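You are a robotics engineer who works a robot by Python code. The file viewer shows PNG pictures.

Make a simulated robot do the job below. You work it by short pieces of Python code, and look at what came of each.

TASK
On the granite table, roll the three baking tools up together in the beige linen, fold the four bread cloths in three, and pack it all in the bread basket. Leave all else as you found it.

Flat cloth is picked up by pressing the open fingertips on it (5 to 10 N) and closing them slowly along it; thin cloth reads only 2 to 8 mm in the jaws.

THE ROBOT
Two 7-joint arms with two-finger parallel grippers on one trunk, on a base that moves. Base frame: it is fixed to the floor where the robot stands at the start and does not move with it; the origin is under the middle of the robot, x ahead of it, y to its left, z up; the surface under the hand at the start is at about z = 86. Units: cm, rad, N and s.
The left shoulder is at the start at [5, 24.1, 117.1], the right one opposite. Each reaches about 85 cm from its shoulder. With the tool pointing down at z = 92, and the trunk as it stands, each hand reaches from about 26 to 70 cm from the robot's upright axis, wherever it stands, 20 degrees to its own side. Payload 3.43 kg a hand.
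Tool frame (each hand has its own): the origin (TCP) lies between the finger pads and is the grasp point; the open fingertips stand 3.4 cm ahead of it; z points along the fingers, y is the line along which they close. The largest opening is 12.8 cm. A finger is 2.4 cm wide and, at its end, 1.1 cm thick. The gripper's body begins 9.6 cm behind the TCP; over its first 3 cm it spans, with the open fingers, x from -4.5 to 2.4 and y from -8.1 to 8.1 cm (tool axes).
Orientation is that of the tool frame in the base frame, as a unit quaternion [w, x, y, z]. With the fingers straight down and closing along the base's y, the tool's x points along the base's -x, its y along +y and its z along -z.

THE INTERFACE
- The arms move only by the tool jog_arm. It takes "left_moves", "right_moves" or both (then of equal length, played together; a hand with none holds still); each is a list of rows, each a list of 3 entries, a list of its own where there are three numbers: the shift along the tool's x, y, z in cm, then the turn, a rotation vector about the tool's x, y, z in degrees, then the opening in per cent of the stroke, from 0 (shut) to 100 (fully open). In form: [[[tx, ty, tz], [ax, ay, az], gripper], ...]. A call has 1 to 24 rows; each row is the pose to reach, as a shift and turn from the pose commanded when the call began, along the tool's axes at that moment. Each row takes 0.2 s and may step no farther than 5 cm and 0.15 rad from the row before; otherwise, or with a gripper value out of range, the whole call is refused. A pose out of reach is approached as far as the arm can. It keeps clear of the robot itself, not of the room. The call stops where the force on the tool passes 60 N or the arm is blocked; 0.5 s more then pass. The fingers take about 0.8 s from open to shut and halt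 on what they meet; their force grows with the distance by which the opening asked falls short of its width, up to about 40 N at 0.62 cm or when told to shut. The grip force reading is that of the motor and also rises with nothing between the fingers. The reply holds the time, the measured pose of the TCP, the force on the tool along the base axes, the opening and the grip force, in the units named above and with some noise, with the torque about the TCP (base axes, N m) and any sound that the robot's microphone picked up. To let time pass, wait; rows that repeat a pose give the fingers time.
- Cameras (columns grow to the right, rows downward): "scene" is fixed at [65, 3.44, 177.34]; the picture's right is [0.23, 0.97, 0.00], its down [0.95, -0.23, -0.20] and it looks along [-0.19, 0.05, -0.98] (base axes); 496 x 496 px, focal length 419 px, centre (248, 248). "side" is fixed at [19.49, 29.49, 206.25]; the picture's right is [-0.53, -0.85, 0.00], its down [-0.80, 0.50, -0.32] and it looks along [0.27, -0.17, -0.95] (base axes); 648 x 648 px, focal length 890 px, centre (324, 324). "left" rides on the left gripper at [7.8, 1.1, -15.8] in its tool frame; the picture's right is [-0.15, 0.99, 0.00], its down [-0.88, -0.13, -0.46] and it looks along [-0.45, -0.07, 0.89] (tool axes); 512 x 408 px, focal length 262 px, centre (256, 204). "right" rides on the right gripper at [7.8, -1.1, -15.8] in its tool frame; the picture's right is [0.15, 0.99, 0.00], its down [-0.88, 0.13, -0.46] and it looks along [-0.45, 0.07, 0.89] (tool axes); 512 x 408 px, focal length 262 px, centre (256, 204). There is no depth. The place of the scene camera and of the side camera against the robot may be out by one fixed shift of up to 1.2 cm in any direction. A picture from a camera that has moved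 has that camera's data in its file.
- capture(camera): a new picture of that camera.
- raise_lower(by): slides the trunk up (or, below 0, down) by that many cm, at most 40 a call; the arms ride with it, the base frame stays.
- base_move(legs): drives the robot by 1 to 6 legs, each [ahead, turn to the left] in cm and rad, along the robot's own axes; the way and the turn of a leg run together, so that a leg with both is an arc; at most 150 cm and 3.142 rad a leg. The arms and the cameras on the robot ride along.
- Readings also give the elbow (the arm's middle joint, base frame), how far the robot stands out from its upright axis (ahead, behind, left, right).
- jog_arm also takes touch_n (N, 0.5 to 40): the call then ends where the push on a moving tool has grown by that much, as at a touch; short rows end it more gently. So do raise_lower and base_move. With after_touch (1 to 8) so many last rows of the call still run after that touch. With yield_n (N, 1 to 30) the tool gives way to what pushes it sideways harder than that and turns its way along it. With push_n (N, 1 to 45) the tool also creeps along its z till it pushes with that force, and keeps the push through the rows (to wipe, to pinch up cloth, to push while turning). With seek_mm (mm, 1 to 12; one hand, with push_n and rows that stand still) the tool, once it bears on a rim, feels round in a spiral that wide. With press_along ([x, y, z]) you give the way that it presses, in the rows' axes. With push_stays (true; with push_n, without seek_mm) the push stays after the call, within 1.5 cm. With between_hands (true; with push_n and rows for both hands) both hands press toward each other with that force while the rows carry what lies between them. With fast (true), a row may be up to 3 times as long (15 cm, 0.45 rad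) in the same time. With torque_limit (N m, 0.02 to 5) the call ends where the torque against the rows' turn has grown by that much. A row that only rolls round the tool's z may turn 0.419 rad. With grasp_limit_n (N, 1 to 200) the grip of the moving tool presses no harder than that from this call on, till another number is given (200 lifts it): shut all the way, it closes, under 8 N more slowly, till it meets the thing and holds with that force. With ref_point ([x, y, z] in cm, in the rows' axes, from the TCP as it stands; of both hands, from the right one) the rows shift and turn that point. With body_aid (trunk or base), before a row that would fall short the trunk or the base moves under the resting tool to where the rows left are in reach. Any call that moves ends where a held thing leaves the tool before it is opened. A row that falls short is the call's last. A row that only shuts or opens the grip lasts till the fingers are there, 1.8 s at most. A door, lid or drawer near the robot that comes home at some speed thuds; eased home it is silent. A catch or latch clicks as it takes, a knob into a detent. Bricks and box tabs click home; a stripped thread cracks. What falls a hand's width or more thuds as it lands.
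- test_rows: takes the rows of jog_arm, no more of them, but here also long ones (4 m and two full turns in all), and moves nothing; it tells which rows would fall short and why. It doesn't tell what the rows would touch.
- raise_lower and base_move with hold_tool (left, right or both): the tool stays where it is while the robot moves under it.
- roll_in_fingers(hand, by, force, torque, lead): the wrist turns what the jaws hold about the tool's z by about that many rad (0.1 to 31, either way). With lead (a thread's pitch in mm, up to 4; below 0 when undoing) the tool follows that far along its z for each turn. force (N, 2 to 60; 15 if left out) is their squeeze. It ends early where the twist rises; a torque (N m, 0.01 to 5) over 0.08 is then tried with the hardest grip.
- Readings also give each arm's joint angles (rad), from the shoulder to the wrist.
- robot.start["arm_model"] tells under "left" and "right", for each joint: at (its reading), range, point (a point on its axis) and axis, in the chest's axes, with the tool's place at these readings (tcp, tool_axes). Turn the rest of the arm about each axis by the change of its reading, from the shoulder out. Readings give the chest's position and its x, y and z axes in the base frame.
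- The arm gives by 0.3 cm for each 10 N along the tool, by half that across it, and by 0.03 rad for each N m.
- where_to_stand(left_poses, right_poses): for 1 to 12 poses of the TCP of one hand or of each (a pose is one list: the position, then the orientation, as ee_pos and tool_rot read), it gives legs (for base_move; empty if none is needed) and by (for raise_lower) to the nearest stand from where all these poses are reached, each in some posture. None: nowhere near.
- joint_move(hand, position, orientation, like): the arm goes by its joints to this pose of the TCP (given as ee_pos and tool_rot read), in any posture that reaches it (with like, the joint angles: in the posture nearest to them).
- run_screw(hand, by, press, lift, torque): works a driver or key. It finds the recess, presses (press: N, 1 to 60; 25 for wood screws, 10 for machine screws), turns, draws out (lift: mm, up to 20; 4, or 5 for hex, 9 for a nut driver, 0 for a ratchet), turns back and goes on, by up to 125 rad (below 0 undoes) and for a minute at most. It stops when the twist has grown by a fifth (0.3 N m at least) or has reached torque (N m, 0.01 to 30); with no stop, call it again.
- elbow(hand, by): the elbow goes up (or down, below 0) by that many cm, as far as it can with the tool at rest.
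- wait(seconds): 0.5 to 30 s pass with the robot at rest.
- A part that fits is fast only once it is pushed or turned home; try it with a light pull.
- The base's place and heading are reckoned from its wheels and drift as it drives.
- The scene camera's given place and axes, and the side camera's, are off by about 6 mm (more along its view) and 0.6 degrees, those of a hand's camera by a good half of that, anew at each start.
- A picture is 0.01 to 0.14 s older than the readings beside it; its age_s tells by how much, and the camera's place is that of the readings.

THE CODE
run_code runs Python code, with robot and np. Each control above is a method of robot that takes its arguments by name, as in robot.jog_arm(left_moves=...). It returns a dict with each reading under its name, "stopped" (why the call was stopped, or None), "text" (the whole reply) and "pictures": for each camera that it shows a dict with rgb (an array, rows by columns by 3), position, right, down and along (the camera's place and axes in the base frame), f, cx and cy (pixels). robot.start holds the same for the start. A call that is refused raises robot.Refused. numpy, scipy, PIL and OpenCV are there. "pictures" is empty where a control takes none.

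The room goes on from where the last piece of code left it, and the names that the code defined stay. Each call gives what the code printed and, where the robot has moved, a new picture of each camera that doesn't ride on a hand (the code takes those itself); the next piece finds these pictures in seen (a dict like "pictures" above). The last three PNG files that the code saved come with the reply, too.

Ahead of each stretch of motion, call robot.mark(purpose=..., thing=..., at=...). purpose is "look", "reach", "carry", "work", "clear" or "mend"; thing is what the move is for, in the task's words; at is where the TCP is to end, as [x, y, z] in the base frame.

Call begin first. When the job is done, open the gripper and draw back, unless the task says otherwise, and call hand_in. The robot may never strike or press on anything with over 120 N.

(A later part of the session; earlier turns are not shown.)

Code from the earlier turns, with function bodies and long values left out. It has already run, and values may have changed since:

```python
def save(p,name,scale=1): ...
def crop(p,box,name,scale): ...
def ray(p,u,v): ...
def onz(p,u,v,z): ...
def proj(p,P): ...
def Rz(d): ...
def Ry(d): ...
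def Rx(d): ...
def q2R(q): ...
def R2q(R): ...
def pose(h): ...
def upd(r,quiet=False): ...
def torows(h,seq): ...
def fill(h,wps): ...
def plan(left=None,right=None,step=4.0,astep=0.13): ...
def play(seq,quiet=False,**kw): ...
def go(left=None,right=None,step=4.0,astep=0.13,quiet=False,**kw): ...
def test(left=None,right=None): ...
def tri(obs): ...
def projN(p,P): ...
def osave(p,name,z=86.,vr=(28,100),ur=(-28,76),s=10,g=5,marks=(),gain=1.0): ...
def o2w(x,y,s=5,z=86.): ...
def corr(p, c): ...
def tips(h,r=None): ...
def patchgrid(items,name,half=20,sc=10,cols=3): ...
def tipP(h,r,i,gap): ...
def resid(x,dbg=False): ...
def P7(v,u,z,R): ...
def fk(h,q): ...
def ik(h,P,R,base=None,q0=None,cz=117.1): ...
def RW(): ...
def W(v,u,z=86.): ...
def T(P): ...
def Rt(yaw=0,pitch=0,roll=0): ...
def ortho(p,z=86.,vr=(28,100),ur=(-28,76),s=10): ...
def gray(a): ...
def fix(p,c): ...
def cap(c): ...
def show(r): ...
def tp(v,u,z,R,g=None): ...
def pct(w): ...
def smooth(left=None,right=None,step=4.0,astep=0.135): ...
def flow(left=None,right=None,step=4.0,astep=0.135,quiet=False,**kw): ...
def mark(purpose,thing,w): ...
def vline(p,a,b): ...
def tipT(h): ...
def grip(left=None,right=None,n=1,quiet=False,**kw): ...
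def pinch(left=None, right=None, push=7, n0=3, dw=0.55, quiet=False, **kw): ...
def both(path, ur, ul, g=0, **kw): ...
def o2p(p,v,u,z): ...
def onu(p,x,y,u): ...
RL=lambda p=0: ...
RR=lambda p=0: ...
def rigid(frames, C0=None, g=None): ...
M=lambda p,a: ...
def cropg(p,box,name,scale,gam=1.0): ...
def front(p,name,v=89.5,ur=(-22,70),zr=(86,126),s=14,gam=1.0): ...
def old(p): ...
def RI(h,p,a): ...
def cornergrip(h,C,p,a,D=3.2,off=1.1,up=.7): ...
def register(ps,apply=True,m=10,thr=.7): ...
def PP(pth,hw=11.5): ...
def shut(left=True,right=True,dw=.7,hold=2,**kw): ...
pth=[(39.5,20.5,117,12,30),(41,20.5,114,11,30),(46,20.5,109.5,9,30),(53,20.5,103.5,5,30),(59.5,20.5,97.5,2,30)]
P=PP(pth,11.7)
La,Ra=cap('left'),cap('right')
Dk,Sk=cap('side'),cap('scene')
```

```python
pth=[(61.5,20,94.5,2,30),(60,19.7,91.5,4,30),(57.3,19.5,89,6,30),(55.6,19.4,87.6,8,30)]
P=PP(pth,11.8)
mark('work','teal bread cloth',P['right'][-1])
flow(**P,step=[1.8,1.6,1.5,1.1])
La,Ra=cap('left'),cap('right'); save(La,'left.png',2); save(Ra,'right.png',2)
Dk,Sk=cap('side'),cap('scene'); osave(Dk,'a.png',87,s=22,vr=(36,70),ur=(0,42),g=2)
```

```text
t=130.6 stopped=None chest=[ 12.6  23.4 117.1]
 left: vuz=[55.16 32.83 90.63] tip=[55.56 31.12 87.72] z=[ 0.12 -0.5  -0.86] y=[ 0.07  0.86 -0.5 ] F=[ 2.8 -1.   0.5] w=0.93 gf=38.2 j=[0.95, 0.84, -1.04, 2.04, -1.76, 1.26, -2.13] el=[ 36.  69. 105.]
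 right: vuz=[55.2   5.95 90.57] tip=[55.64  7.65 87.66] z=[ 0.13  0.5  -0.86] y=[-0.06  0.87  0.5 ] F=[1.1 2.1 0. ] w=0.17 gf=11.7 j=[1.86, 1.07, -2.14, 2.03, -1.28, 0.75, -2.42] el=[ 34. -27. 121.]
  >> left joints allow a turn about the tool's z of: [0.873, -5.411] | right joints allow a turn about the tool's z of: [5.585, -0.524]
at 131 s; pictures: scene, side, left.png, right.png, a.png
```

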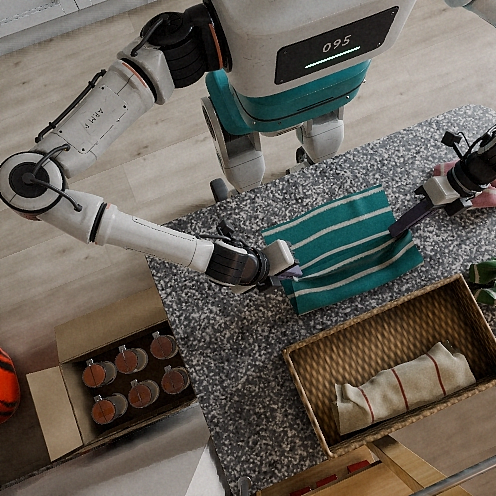

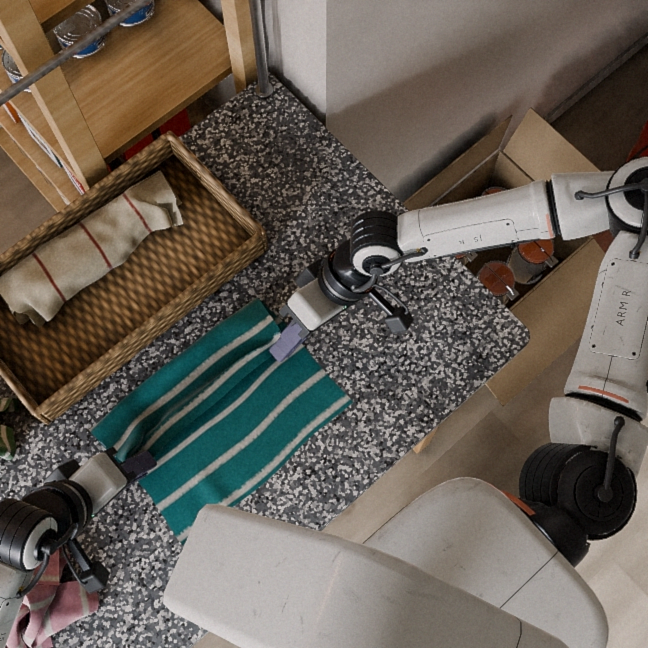

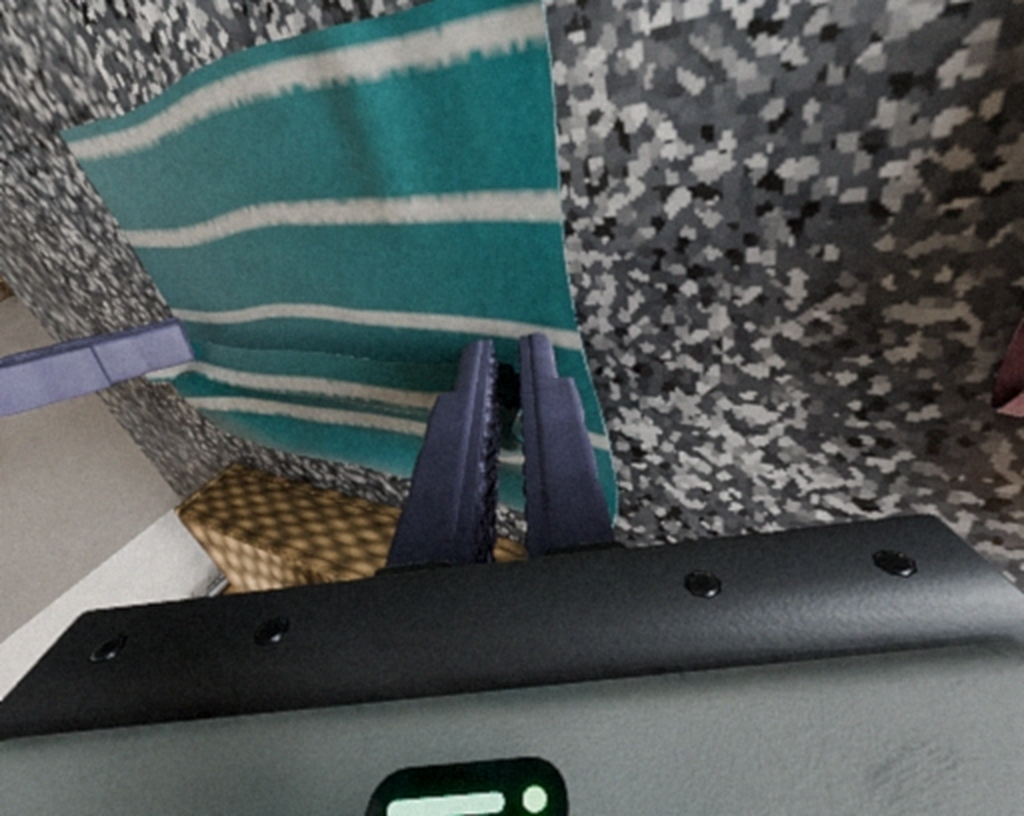

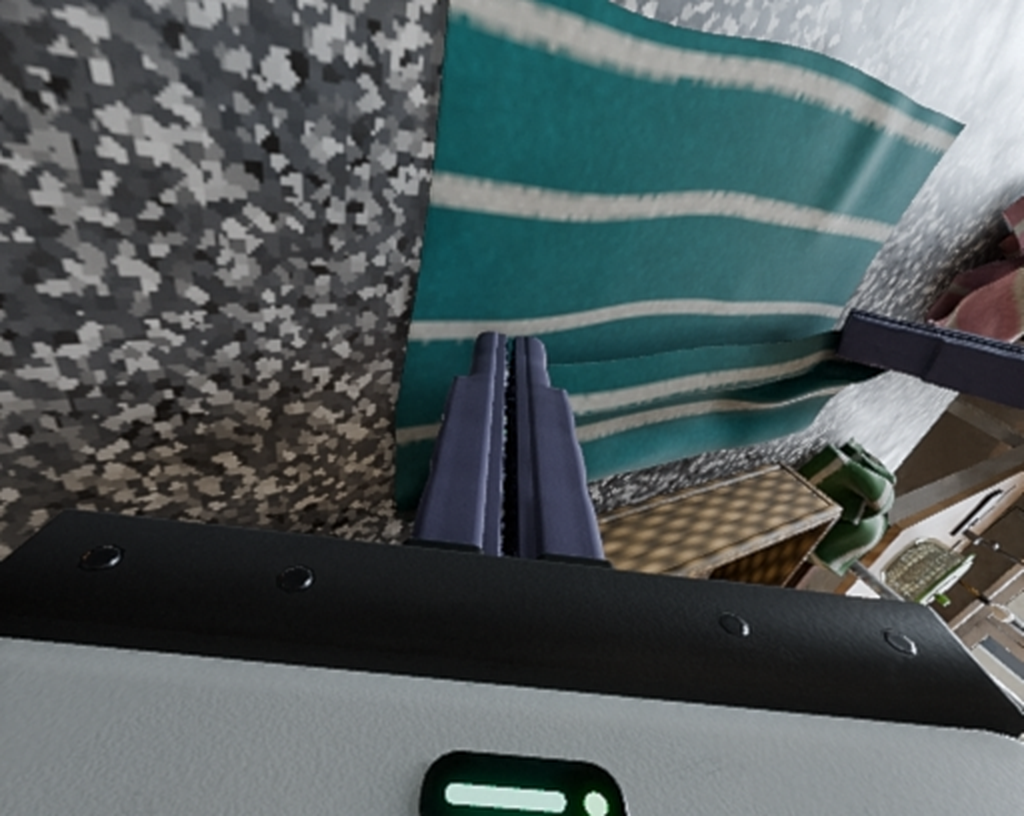

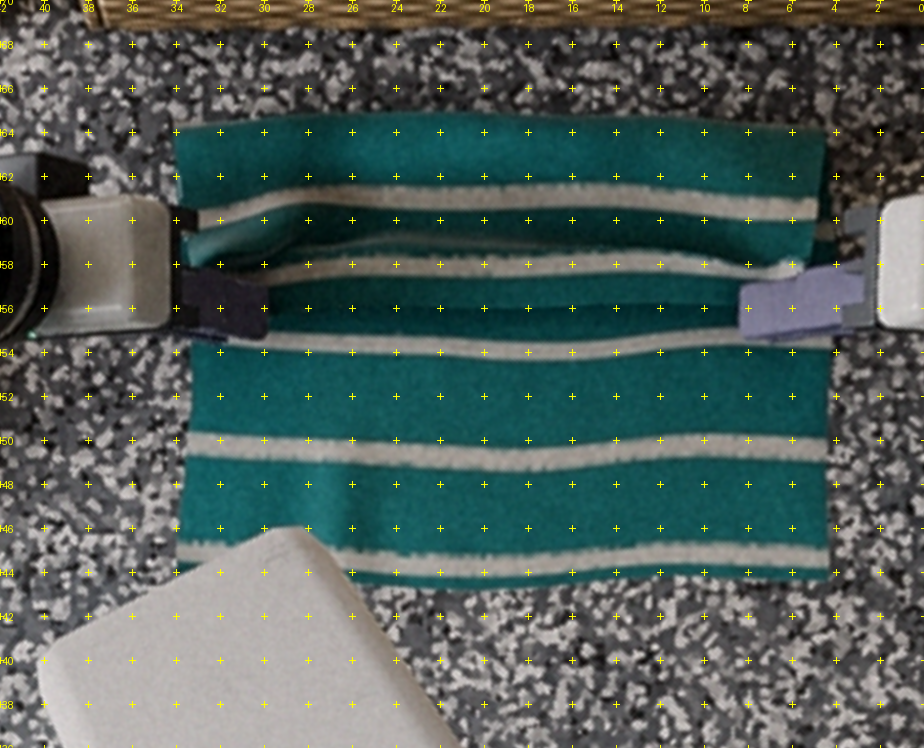

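```python
def PPg(pth):  # (v, centre u, half width, z, pitch, lean, opening cm)
    return dict(right=[tp(v,u-hw,z,RI('right',p,a),pct(w)) for v,u,hw,z,p,a,w in pth],left=[tp(v,u+hw,z,RI('left',p,a),pct(w)) for v,u,hw,z,p,a,w in pth])
play(PPg([(55.1,19.4,11.8,87.5,8,30,0),(54.7,19.4,11.8,87.4,8,30,0),(54.7,19.4,11.8,87.7,8,30,1.7),(54.7,19.4,11.8,87.9,8,30,3),(54.7,19.4,12.1,88,8,30,3)]),quiet=True)
P=PPg([(54.6,19.4,14.5,89,7,27,3),(53,19.3,15.5,92,5,18,4),(47,19.2,14,92,0,3,5)])
mark('clear','teal bread cloth',P['right'][-1])
flow(**P,step=[1.4,2.5,3])
La,Ra=cap('left'),cap('right'); save(La,'left.png',2); save(Ra,'right.png',2)
Dk,Sk=cap('side'),cap('scene'); osave(Dk,'a.png',87,s=22,vr=(36,70),ur=(0,42),g=2)
```

```text
t=133.6 stopped=None chest=[ 12.6  23.4 117.1]
 left: vuz=[47.01 33.43 95.43] tip=[47.03 33.27 92.03] z=[ 0.   -0.05 -1.  ] y=[-0.    1.   -0.05] F=[ 2.7 -1.2 -0.4] w=5.02 gf=0.0 j=[1.34, 0.6, -1.25, 2.17, -1.63, 1.78, -1.61] el=[ 44.  63. 112.]
 right: vuz=[46.98  4.93 95.41] tip=[47.    5.11 92.01] z=[ 0.01  0.05 -1.  ] y=[-0.    1.    0.05] F=[ 1.8 -1.3  1. ] w=4.99 gf=0.1 j=[2.16, 0.84, -2.16, 2.26, -1.34, 1.19, -1.89] el=[ 36. -23. 128.]
  >> left joints allow a turn about the tool's z of: [1.396, -4.538] | right joints allow a turn about the tool's z of: [5.061, -1.047]
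at 134 s; pictures: scene, side, left.png, right.png, a.png
```

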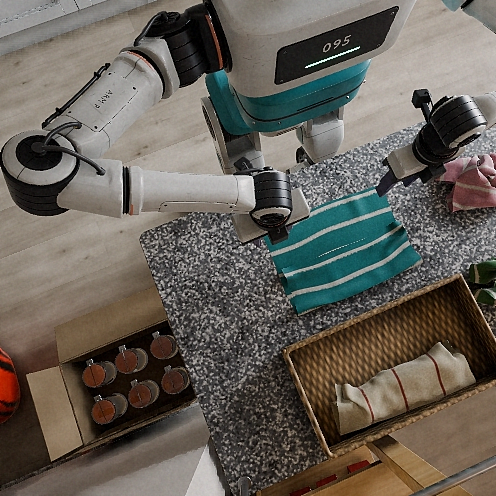

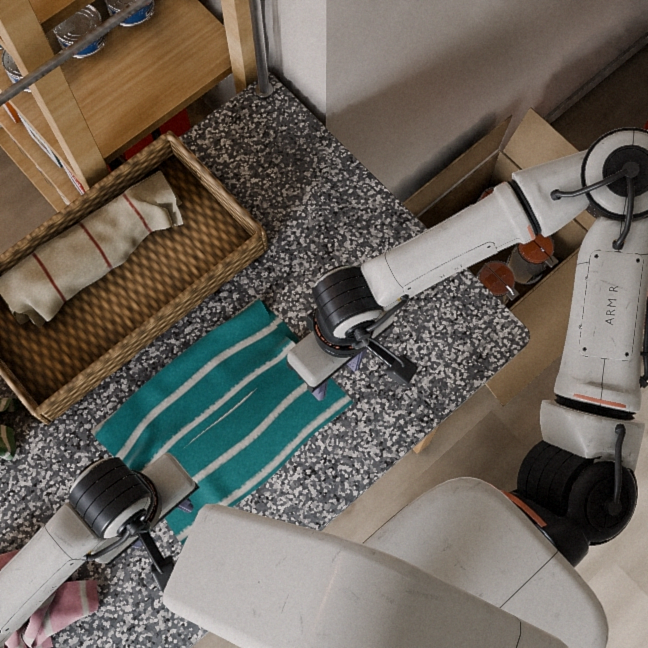

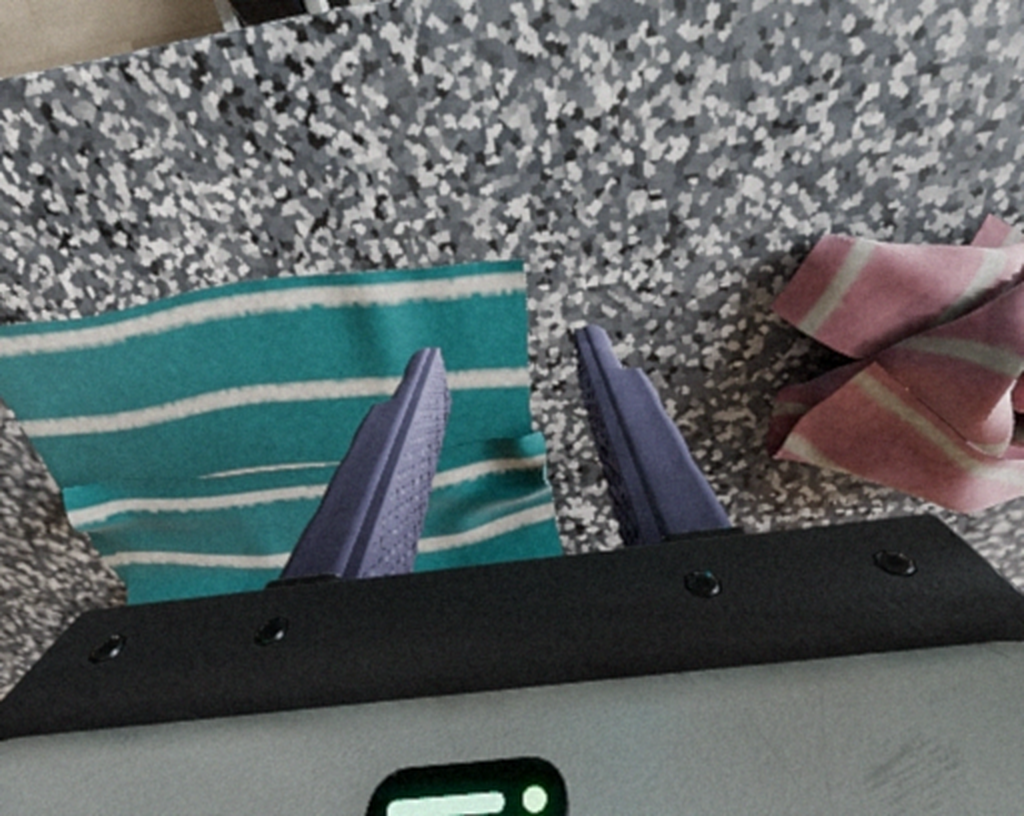

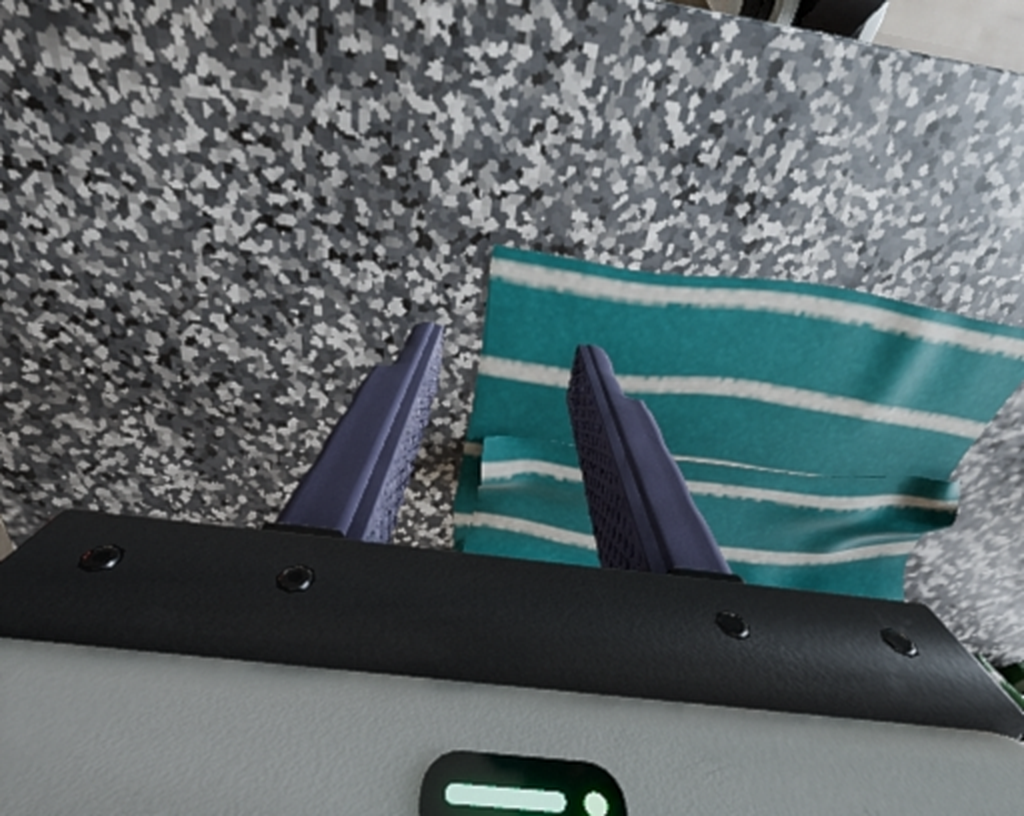

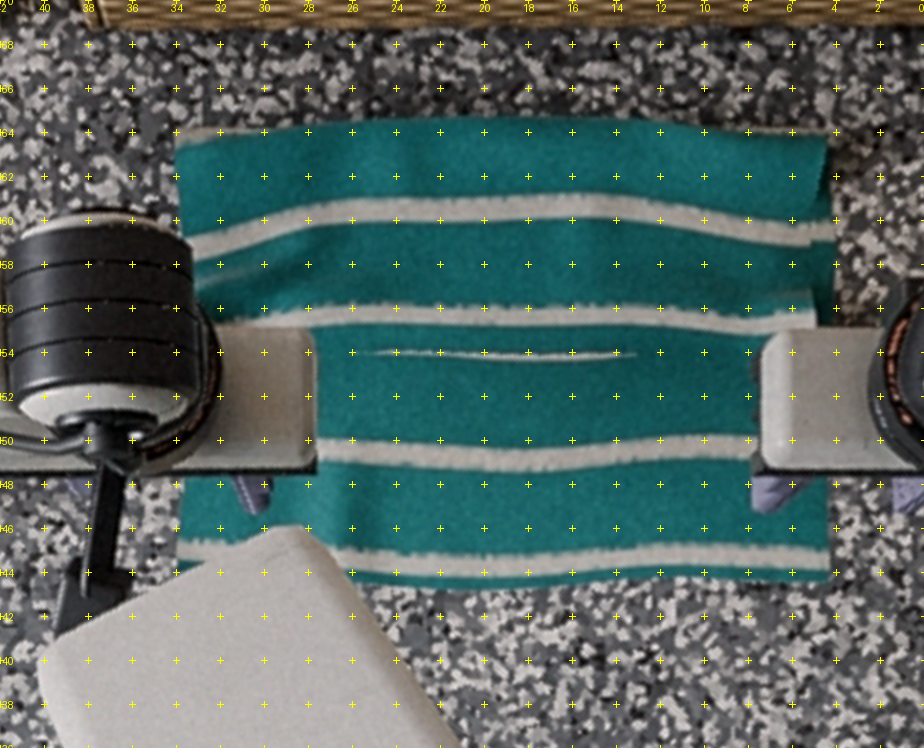

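```python
cR=T(onz(Ra,495/2,246/2,86.35)); cL=T(onz(La,524/2,262/2,86.35)); print(cR,cL)
def cornerpinch(cR,cL,thing,sgn=1,ov=1.6,w=4.6,out=.6,sh=1.6,zc=86.55):
    g=pct(w); vr=cR[0]+sgn*(ov-1.2); vl=cL[0]+sgn*(ov-1.2); ur=cR[1]-out+w/2; ul=cL[1]+out-w/2
    wr=tp(vr,ur,zc,Rt(0),g); wl=tp(vl,ul,zc,Rt(0),g); mark('reach',thing,wr)
    flow(right=[tp(vr,ur,zc+1.8,Rt(0),g),wr],left=[tp(vl,ul,zc+1.8,Rt(0),g),wl],step=[3,1.3],quiet=True)
    mark('work',thing,tp(vr,ur+sh,86.1,Rt(0)))
    return pinch(left=(0,-sh),right=(0,sh),push=9)
cornerpinch(cR,cL,'teal bread cloth')
La,Ra=cap('left'),cap('right'); save(La,'left.png',2); save(Ra,'right.png',2)
```

```text
[43.70445696  4.26719458 86.35      ] [44.27544765 34.07816376 86.35      ]
t=138.1 stopped=None chest=[ 12.6  23.4 117.1]
 left: vuz=[44.66 30.76 89.51] tip=[44.65 30.73 86.11] z=[-0.   -0.01 -1.  ] y=[-0.    1.   -0.01] F=[ 0.6  2.5 10.2] w=0.17 gf=40.4 j=[1.3, 0.51, -1.44, 2.17, -1.77, 1.69, -1.5] el=[ 45.  61. 110.]
 right: vuz=[44.12  7.6  89.54] tip=[44.12  7.61 86.14] z=[ 0.  0. -1.] y=[0. 1. 0.] F=[ 2.  -4.3  7.7] w=0.17 gf=40.2 j=[2.0, 0.69, -2.18, 2.32, -1.54, 1.11, -1.62] el=[ 41. -19. 126.]
  >> left joints allow a turn about the tool's z of: [1.396, -4.538] | right joints allow a turn about the tool's z of: [4.712, -1.396]
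at 138 s; pictures: scene, side, left.png, right.png
```

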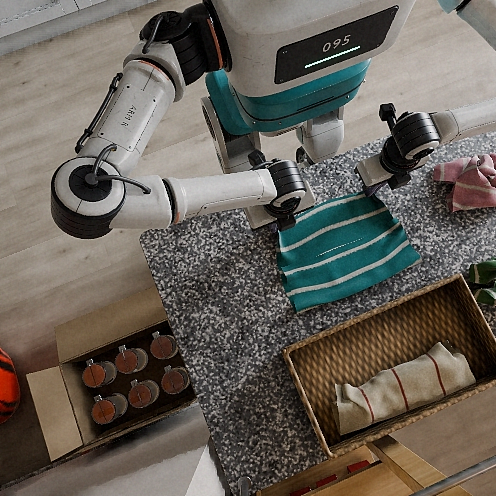

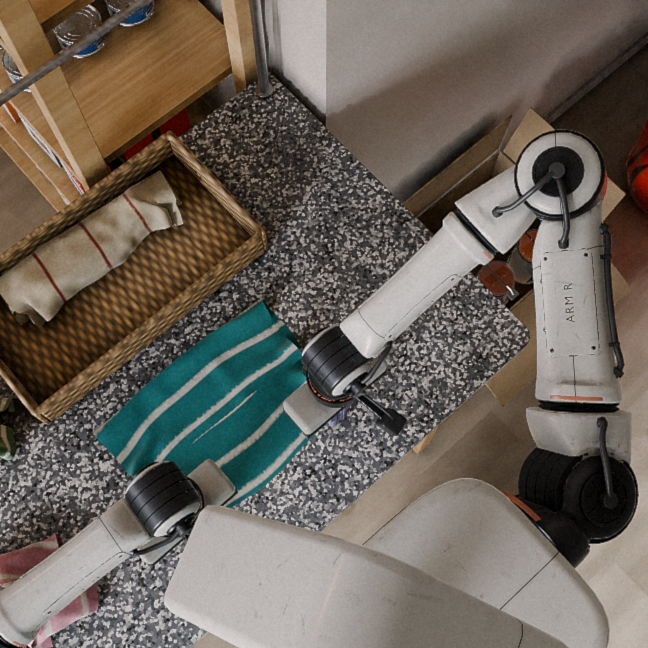

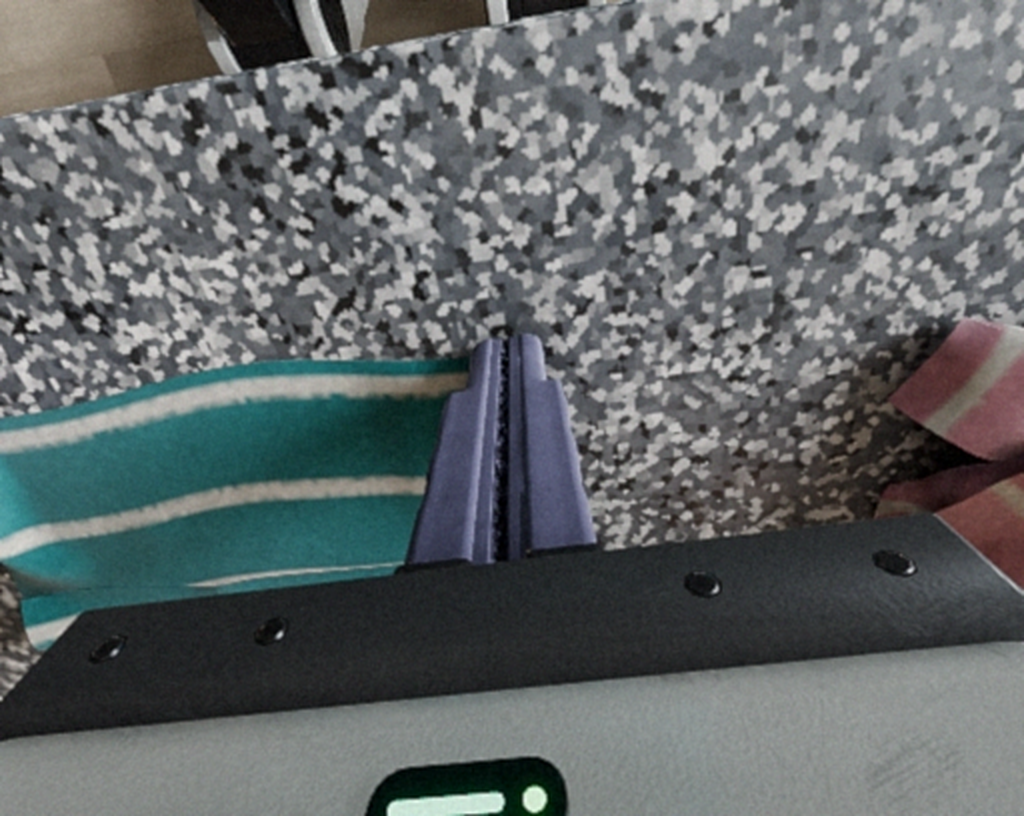

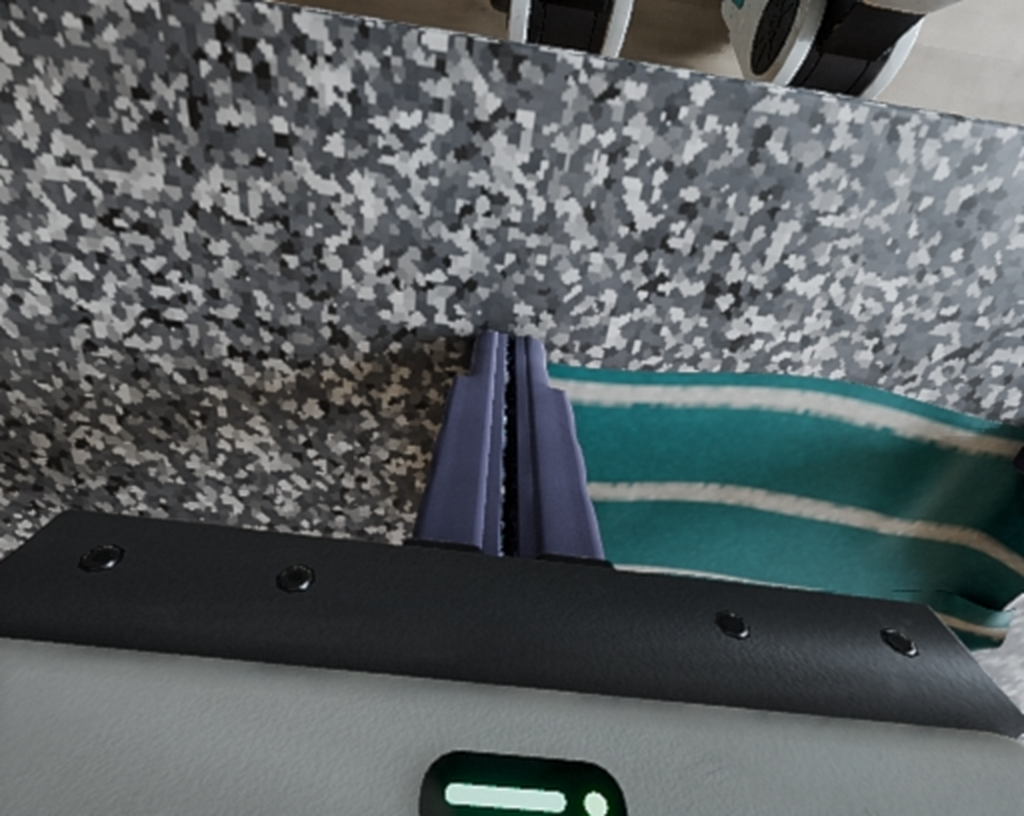

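```python
pth=[(45.2,88.5,0),(47.6,91.7,-6),(52,93.5,-14),(57,92.4,-23),(60,89.9,-28),(61,88.3,-30)]
r=test(right=[tp(v,7.7,z,Rt(0,p)) for v,z,p in pth],left=[tp(v,30.6,z,Rt(0,p)) for v,z,p in pth])
if 'every row' in r['text']:
    mark('work','teal bread cloth',tp(61,7.7,88.3,Rt(0,-30)))
    both(pth,7.7,30.6,step=1.7)
    La,Ra=cap('left'),cap('right'); save(La,'left.png',2); save(Ra,'right.png',2)
    Dk,Sk=cap('side'),cap('scene'); osave(Dk,'a.png',87.3,s=22,vr=(42,70),ur=(0,42),g=2)
```

```text
every row is in reach
t=141.8 stopped=None chest=[ 12.6  23.4 117. ]
 left: vuz=[62.73 30.55 90.81] tip=[61.03 30.56 87.86] z=[-0.5   0.   -0.87] y=[-0.  1.  0.] F=[-1.7 -1.1  2.6] w=0.17 gf=40.0 j=[1.49, 0.0, -1.63, 0.58, -1.27, 1.9, -2.52] el=[ 49.  45. 114.]
 right: vuz=[62.71  7.76 90.87] tip=[61.01  7.75 87.93] z=[-0.5  -0.   -0.87] y=[-0.01  1.   -0.  ] F=[ 0.8  0.2 -0.9] w=0.17 gf=40.5 j=[1.64, 0.2, -2.03, 0.78, -0.94, 1.77, -2.63] el=[ 48.  -5. 118.]
  >> left joints allow a turn about the tool's z of: [0.349, -5.585] | right joints allow a turn about the tool's z of: [5.76, -0.349]
at 142 s; pictures: scene, side, left.png, right.png, a.png
```

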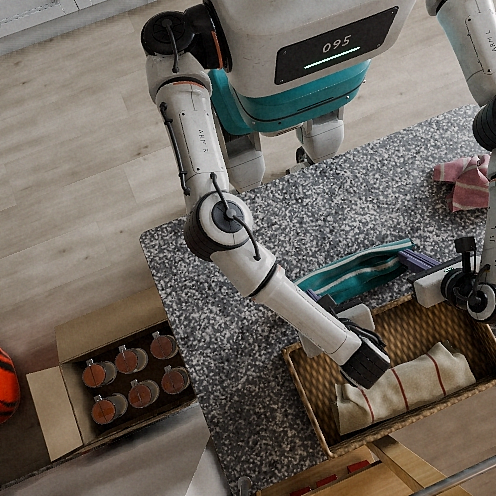

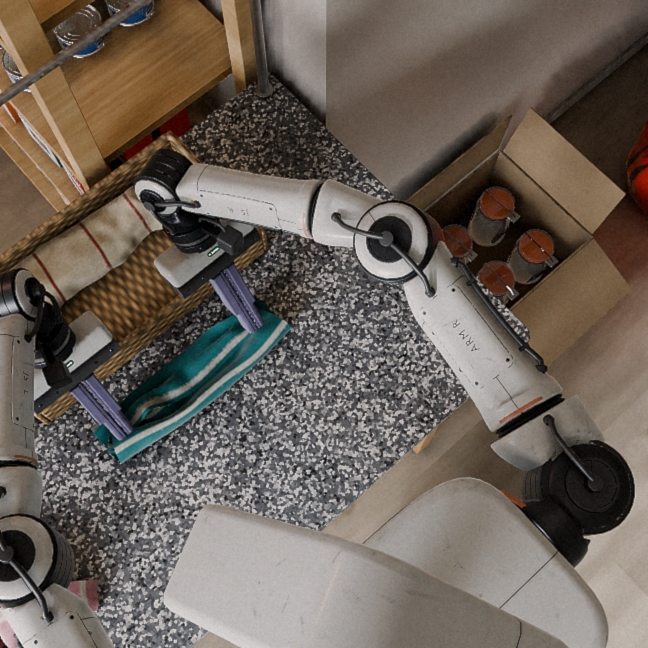

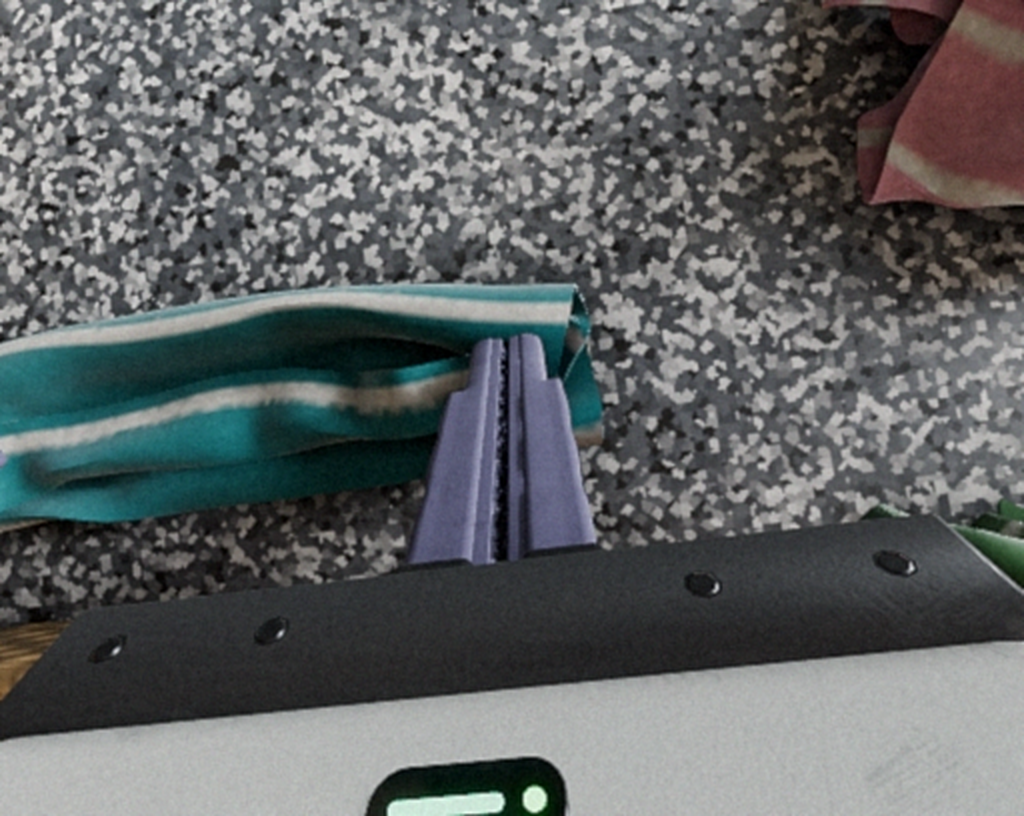

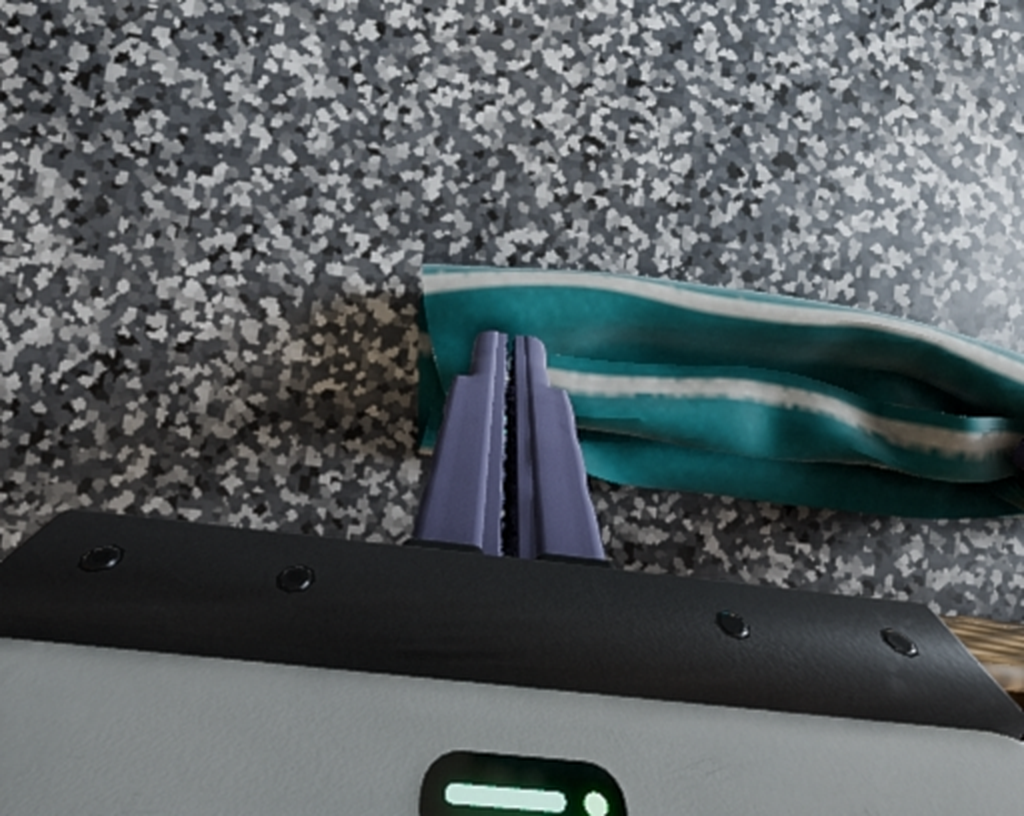

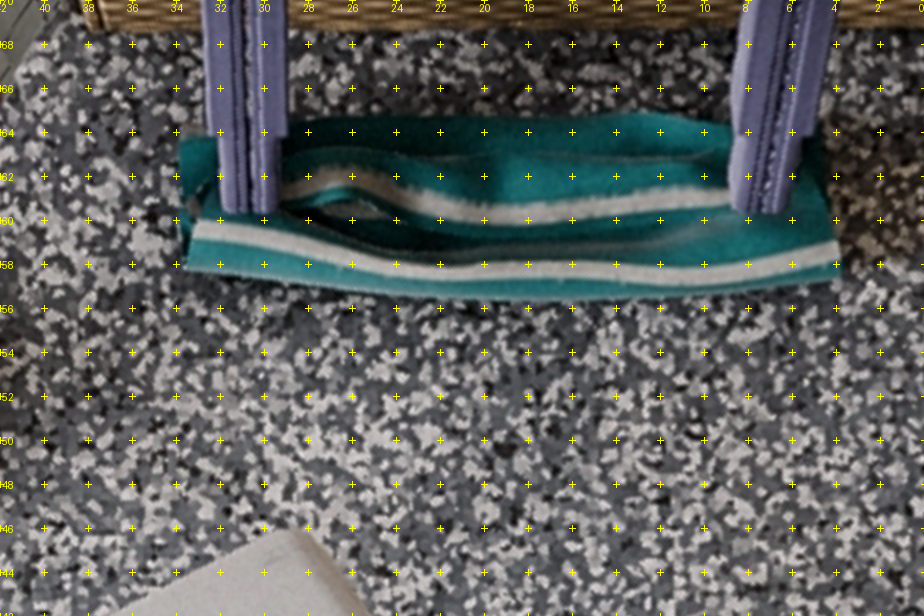

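```python
def RY(h,yaw,p,a): return Rt(-yaw,p,a) if h=='right' else Rt(yaw,p,-a)
def PY(pth,g=0):  # (v, centre u, half width, z, yaw, pitch, lean[, opening])
    return {h:[tp(q[0],q[1]+s*q[2],q[3],RY(h,q[4],q[5],q[6]),pct(q[7]) if len(q)>7 else g) for q in pth] for h,s in(('right',-1),('left',1))}
p1=[(58,19.15,11.4,91.3,15,-18,15),(54,19.15,11.4,93.3,50,-6,35),(52.5,19.15,11.4,93.6,90,0,45)]
p2=[(57.5,19.15,11.5,93.3,130,0,45),(61.3,19.15,11.5,90.5,165,0,45),(62.8,19.15,11.5,88,180,0,45)]
r=test(**PY(p1+p2))
if 'every row' in r['text']:
    P=PY(p1); mark('mend','teal bread cloth',P['right'][-1]); flow(**P,step=2,astep=.14)
    La,Ra=cap('left'),cap('right'); save(La,'left.png',2); save(Ra,'right.png',2)
    Dk,Sk=cap('side'),cap('scene'); osave(Sk,'a.png',87.3,s=22,vr=(42,70),ur=(0,42),g=2)
```

```text
every row is in reach
t=145.0 stopped=None chest=[ 12.6  23.4 117.1]
 left: vuz=[52.46 32.93 96.06] tip=[52.45 30.53 93.65] z=[-0.   -0.71 -0.71] y=[-1. -0.  0.] F=[ 2.1 -2.1 -0.1] w=0.17 gf=39.8 j=[1.36, 1.06, -1.47, 2.05, -1.18, 0.92, -0.77] el=[ 34.  74. 114.]
 right: vuz=[52.53  5.44 96.08] tip=[52.51  7.84 93.68] z=[-0.01  0.71 -0.71] y=[ 1.    0.   -0.01] F=[ 1.5  0.8 -2.4] w=0.2 gf=40.8 j=[1.91, 1.21, -2.12, 1.98, -0.79, 0.89, -1.2] el=[ 30. -29. 120.]
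  >> left joints allow a turn about the tool's z of: [2.269, -4.363] | right joints allow a turn about the tool's z of: [4.363, -1.92]
at 145 s; pictures: scene, side, left.png, right.png, a.png
```

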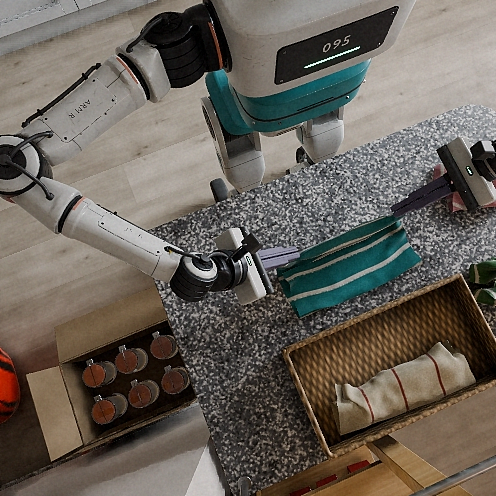

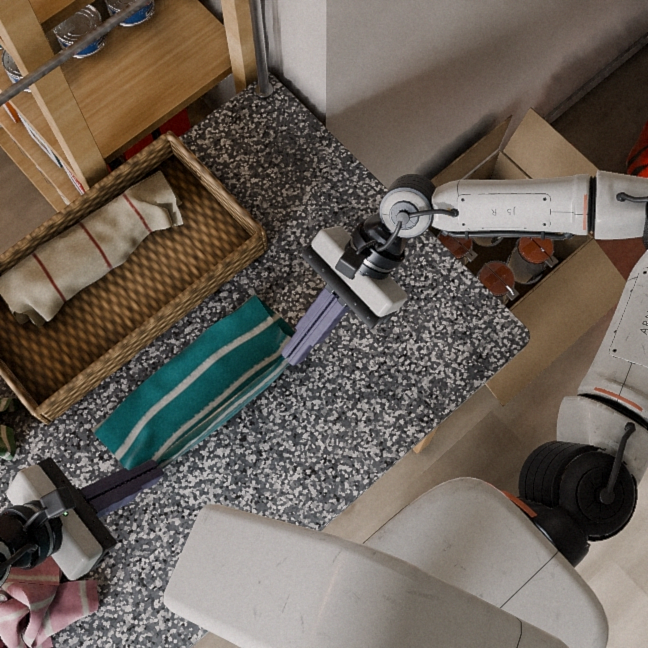

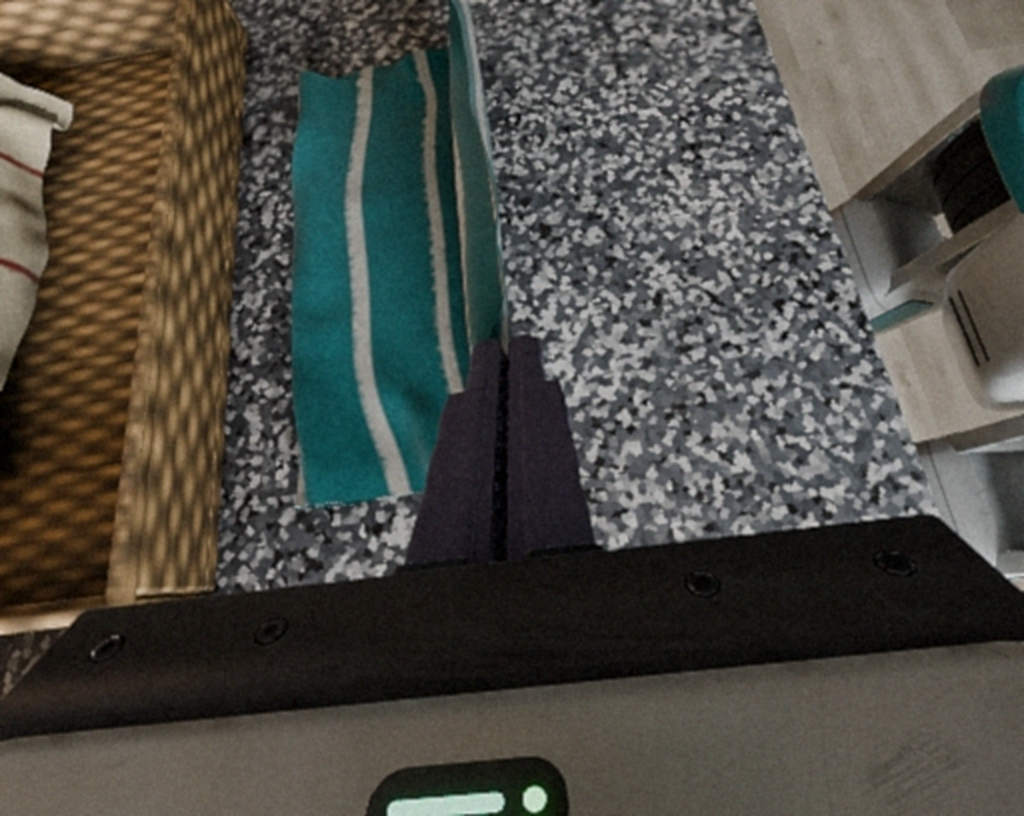

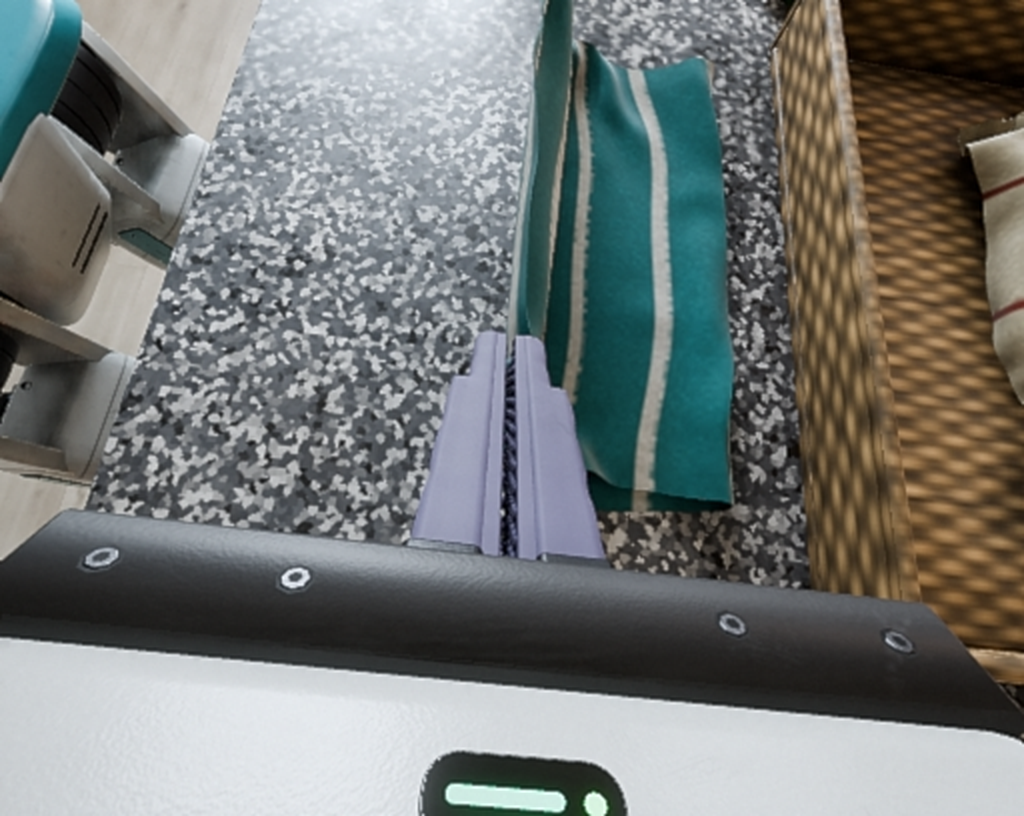

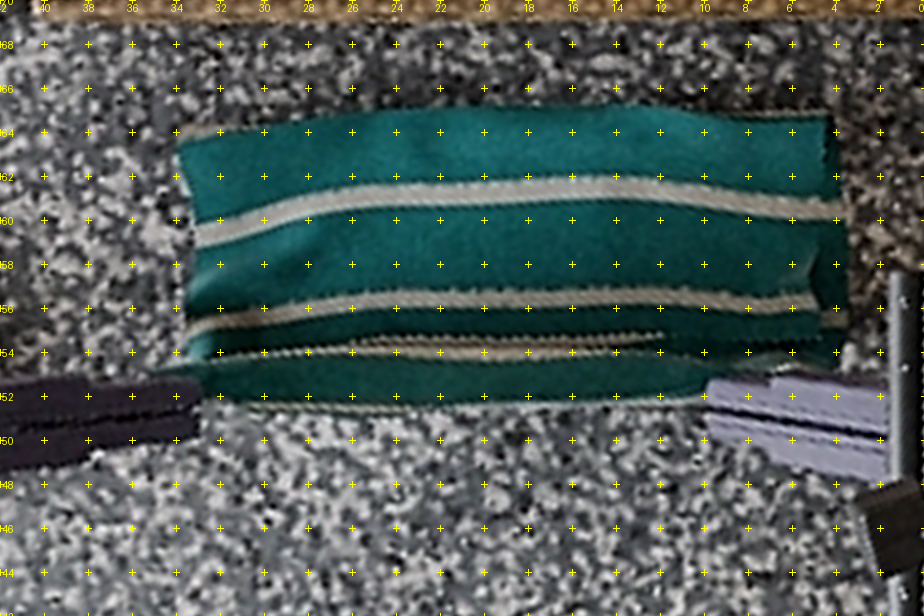

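```python
p2=[(57,19.1,11.5,93.3,130,0,45),(60.8,19.1,11.5,90.8,165,0,45),(62.6,19.1,11.5,88.2,180,0,45)]
P=PY(p2); mark('work','teal bread cloth',P['right'][-1]); flow(**P,step=2,astep=.14)
La,Ra=cap('left'),cap('right'); save(La,'left.png',2); save(Ra,'right.png',2)
Dk,Sk=cap('side'),cap('scene'); osave(Dk,'a.png',87.3,s=22,vr=(46,70),ur=(0,42),g=2)
```

```text
t=148.0 stopped=None chest=[ 12.6  23.4 117.1]
 left: vuz=[62.6  32.97 90.52] tip=[62.59 30.56 88.12] z=[-0.   -0.71 -0.7 ] y=[-0.   -0.7   0.71] F=[3.  0.3 2.1] w=0.17 gf=40.3 j=[1.4, 0.82, -1.65, 1.57, -0.97, 0.9, 0.45] el=[ 40.  69. 113.]
 right: vuz=[62.63  5.1  90.65] tip=[62.67  7.49 88.23] z=[ 0.01  0.7  -0.71] y=[-0.   -0.71 -0.7 ] F=[ 0.4 -0.9 -0.9] w=0.2 gf=40.4 j=[1.78, 0.88, -2.2, 1.51, -0.49, 0.87, 0.03] el=[ 38. -24. 120.]
  >> left joints allow a turn about the tool's z of: [3.491, -3.142] | right joints allow a turn about the tool's z of: [3.142, -3.316]
at 148 s; pictures: scene, side, left.png, right.png, a.png
```

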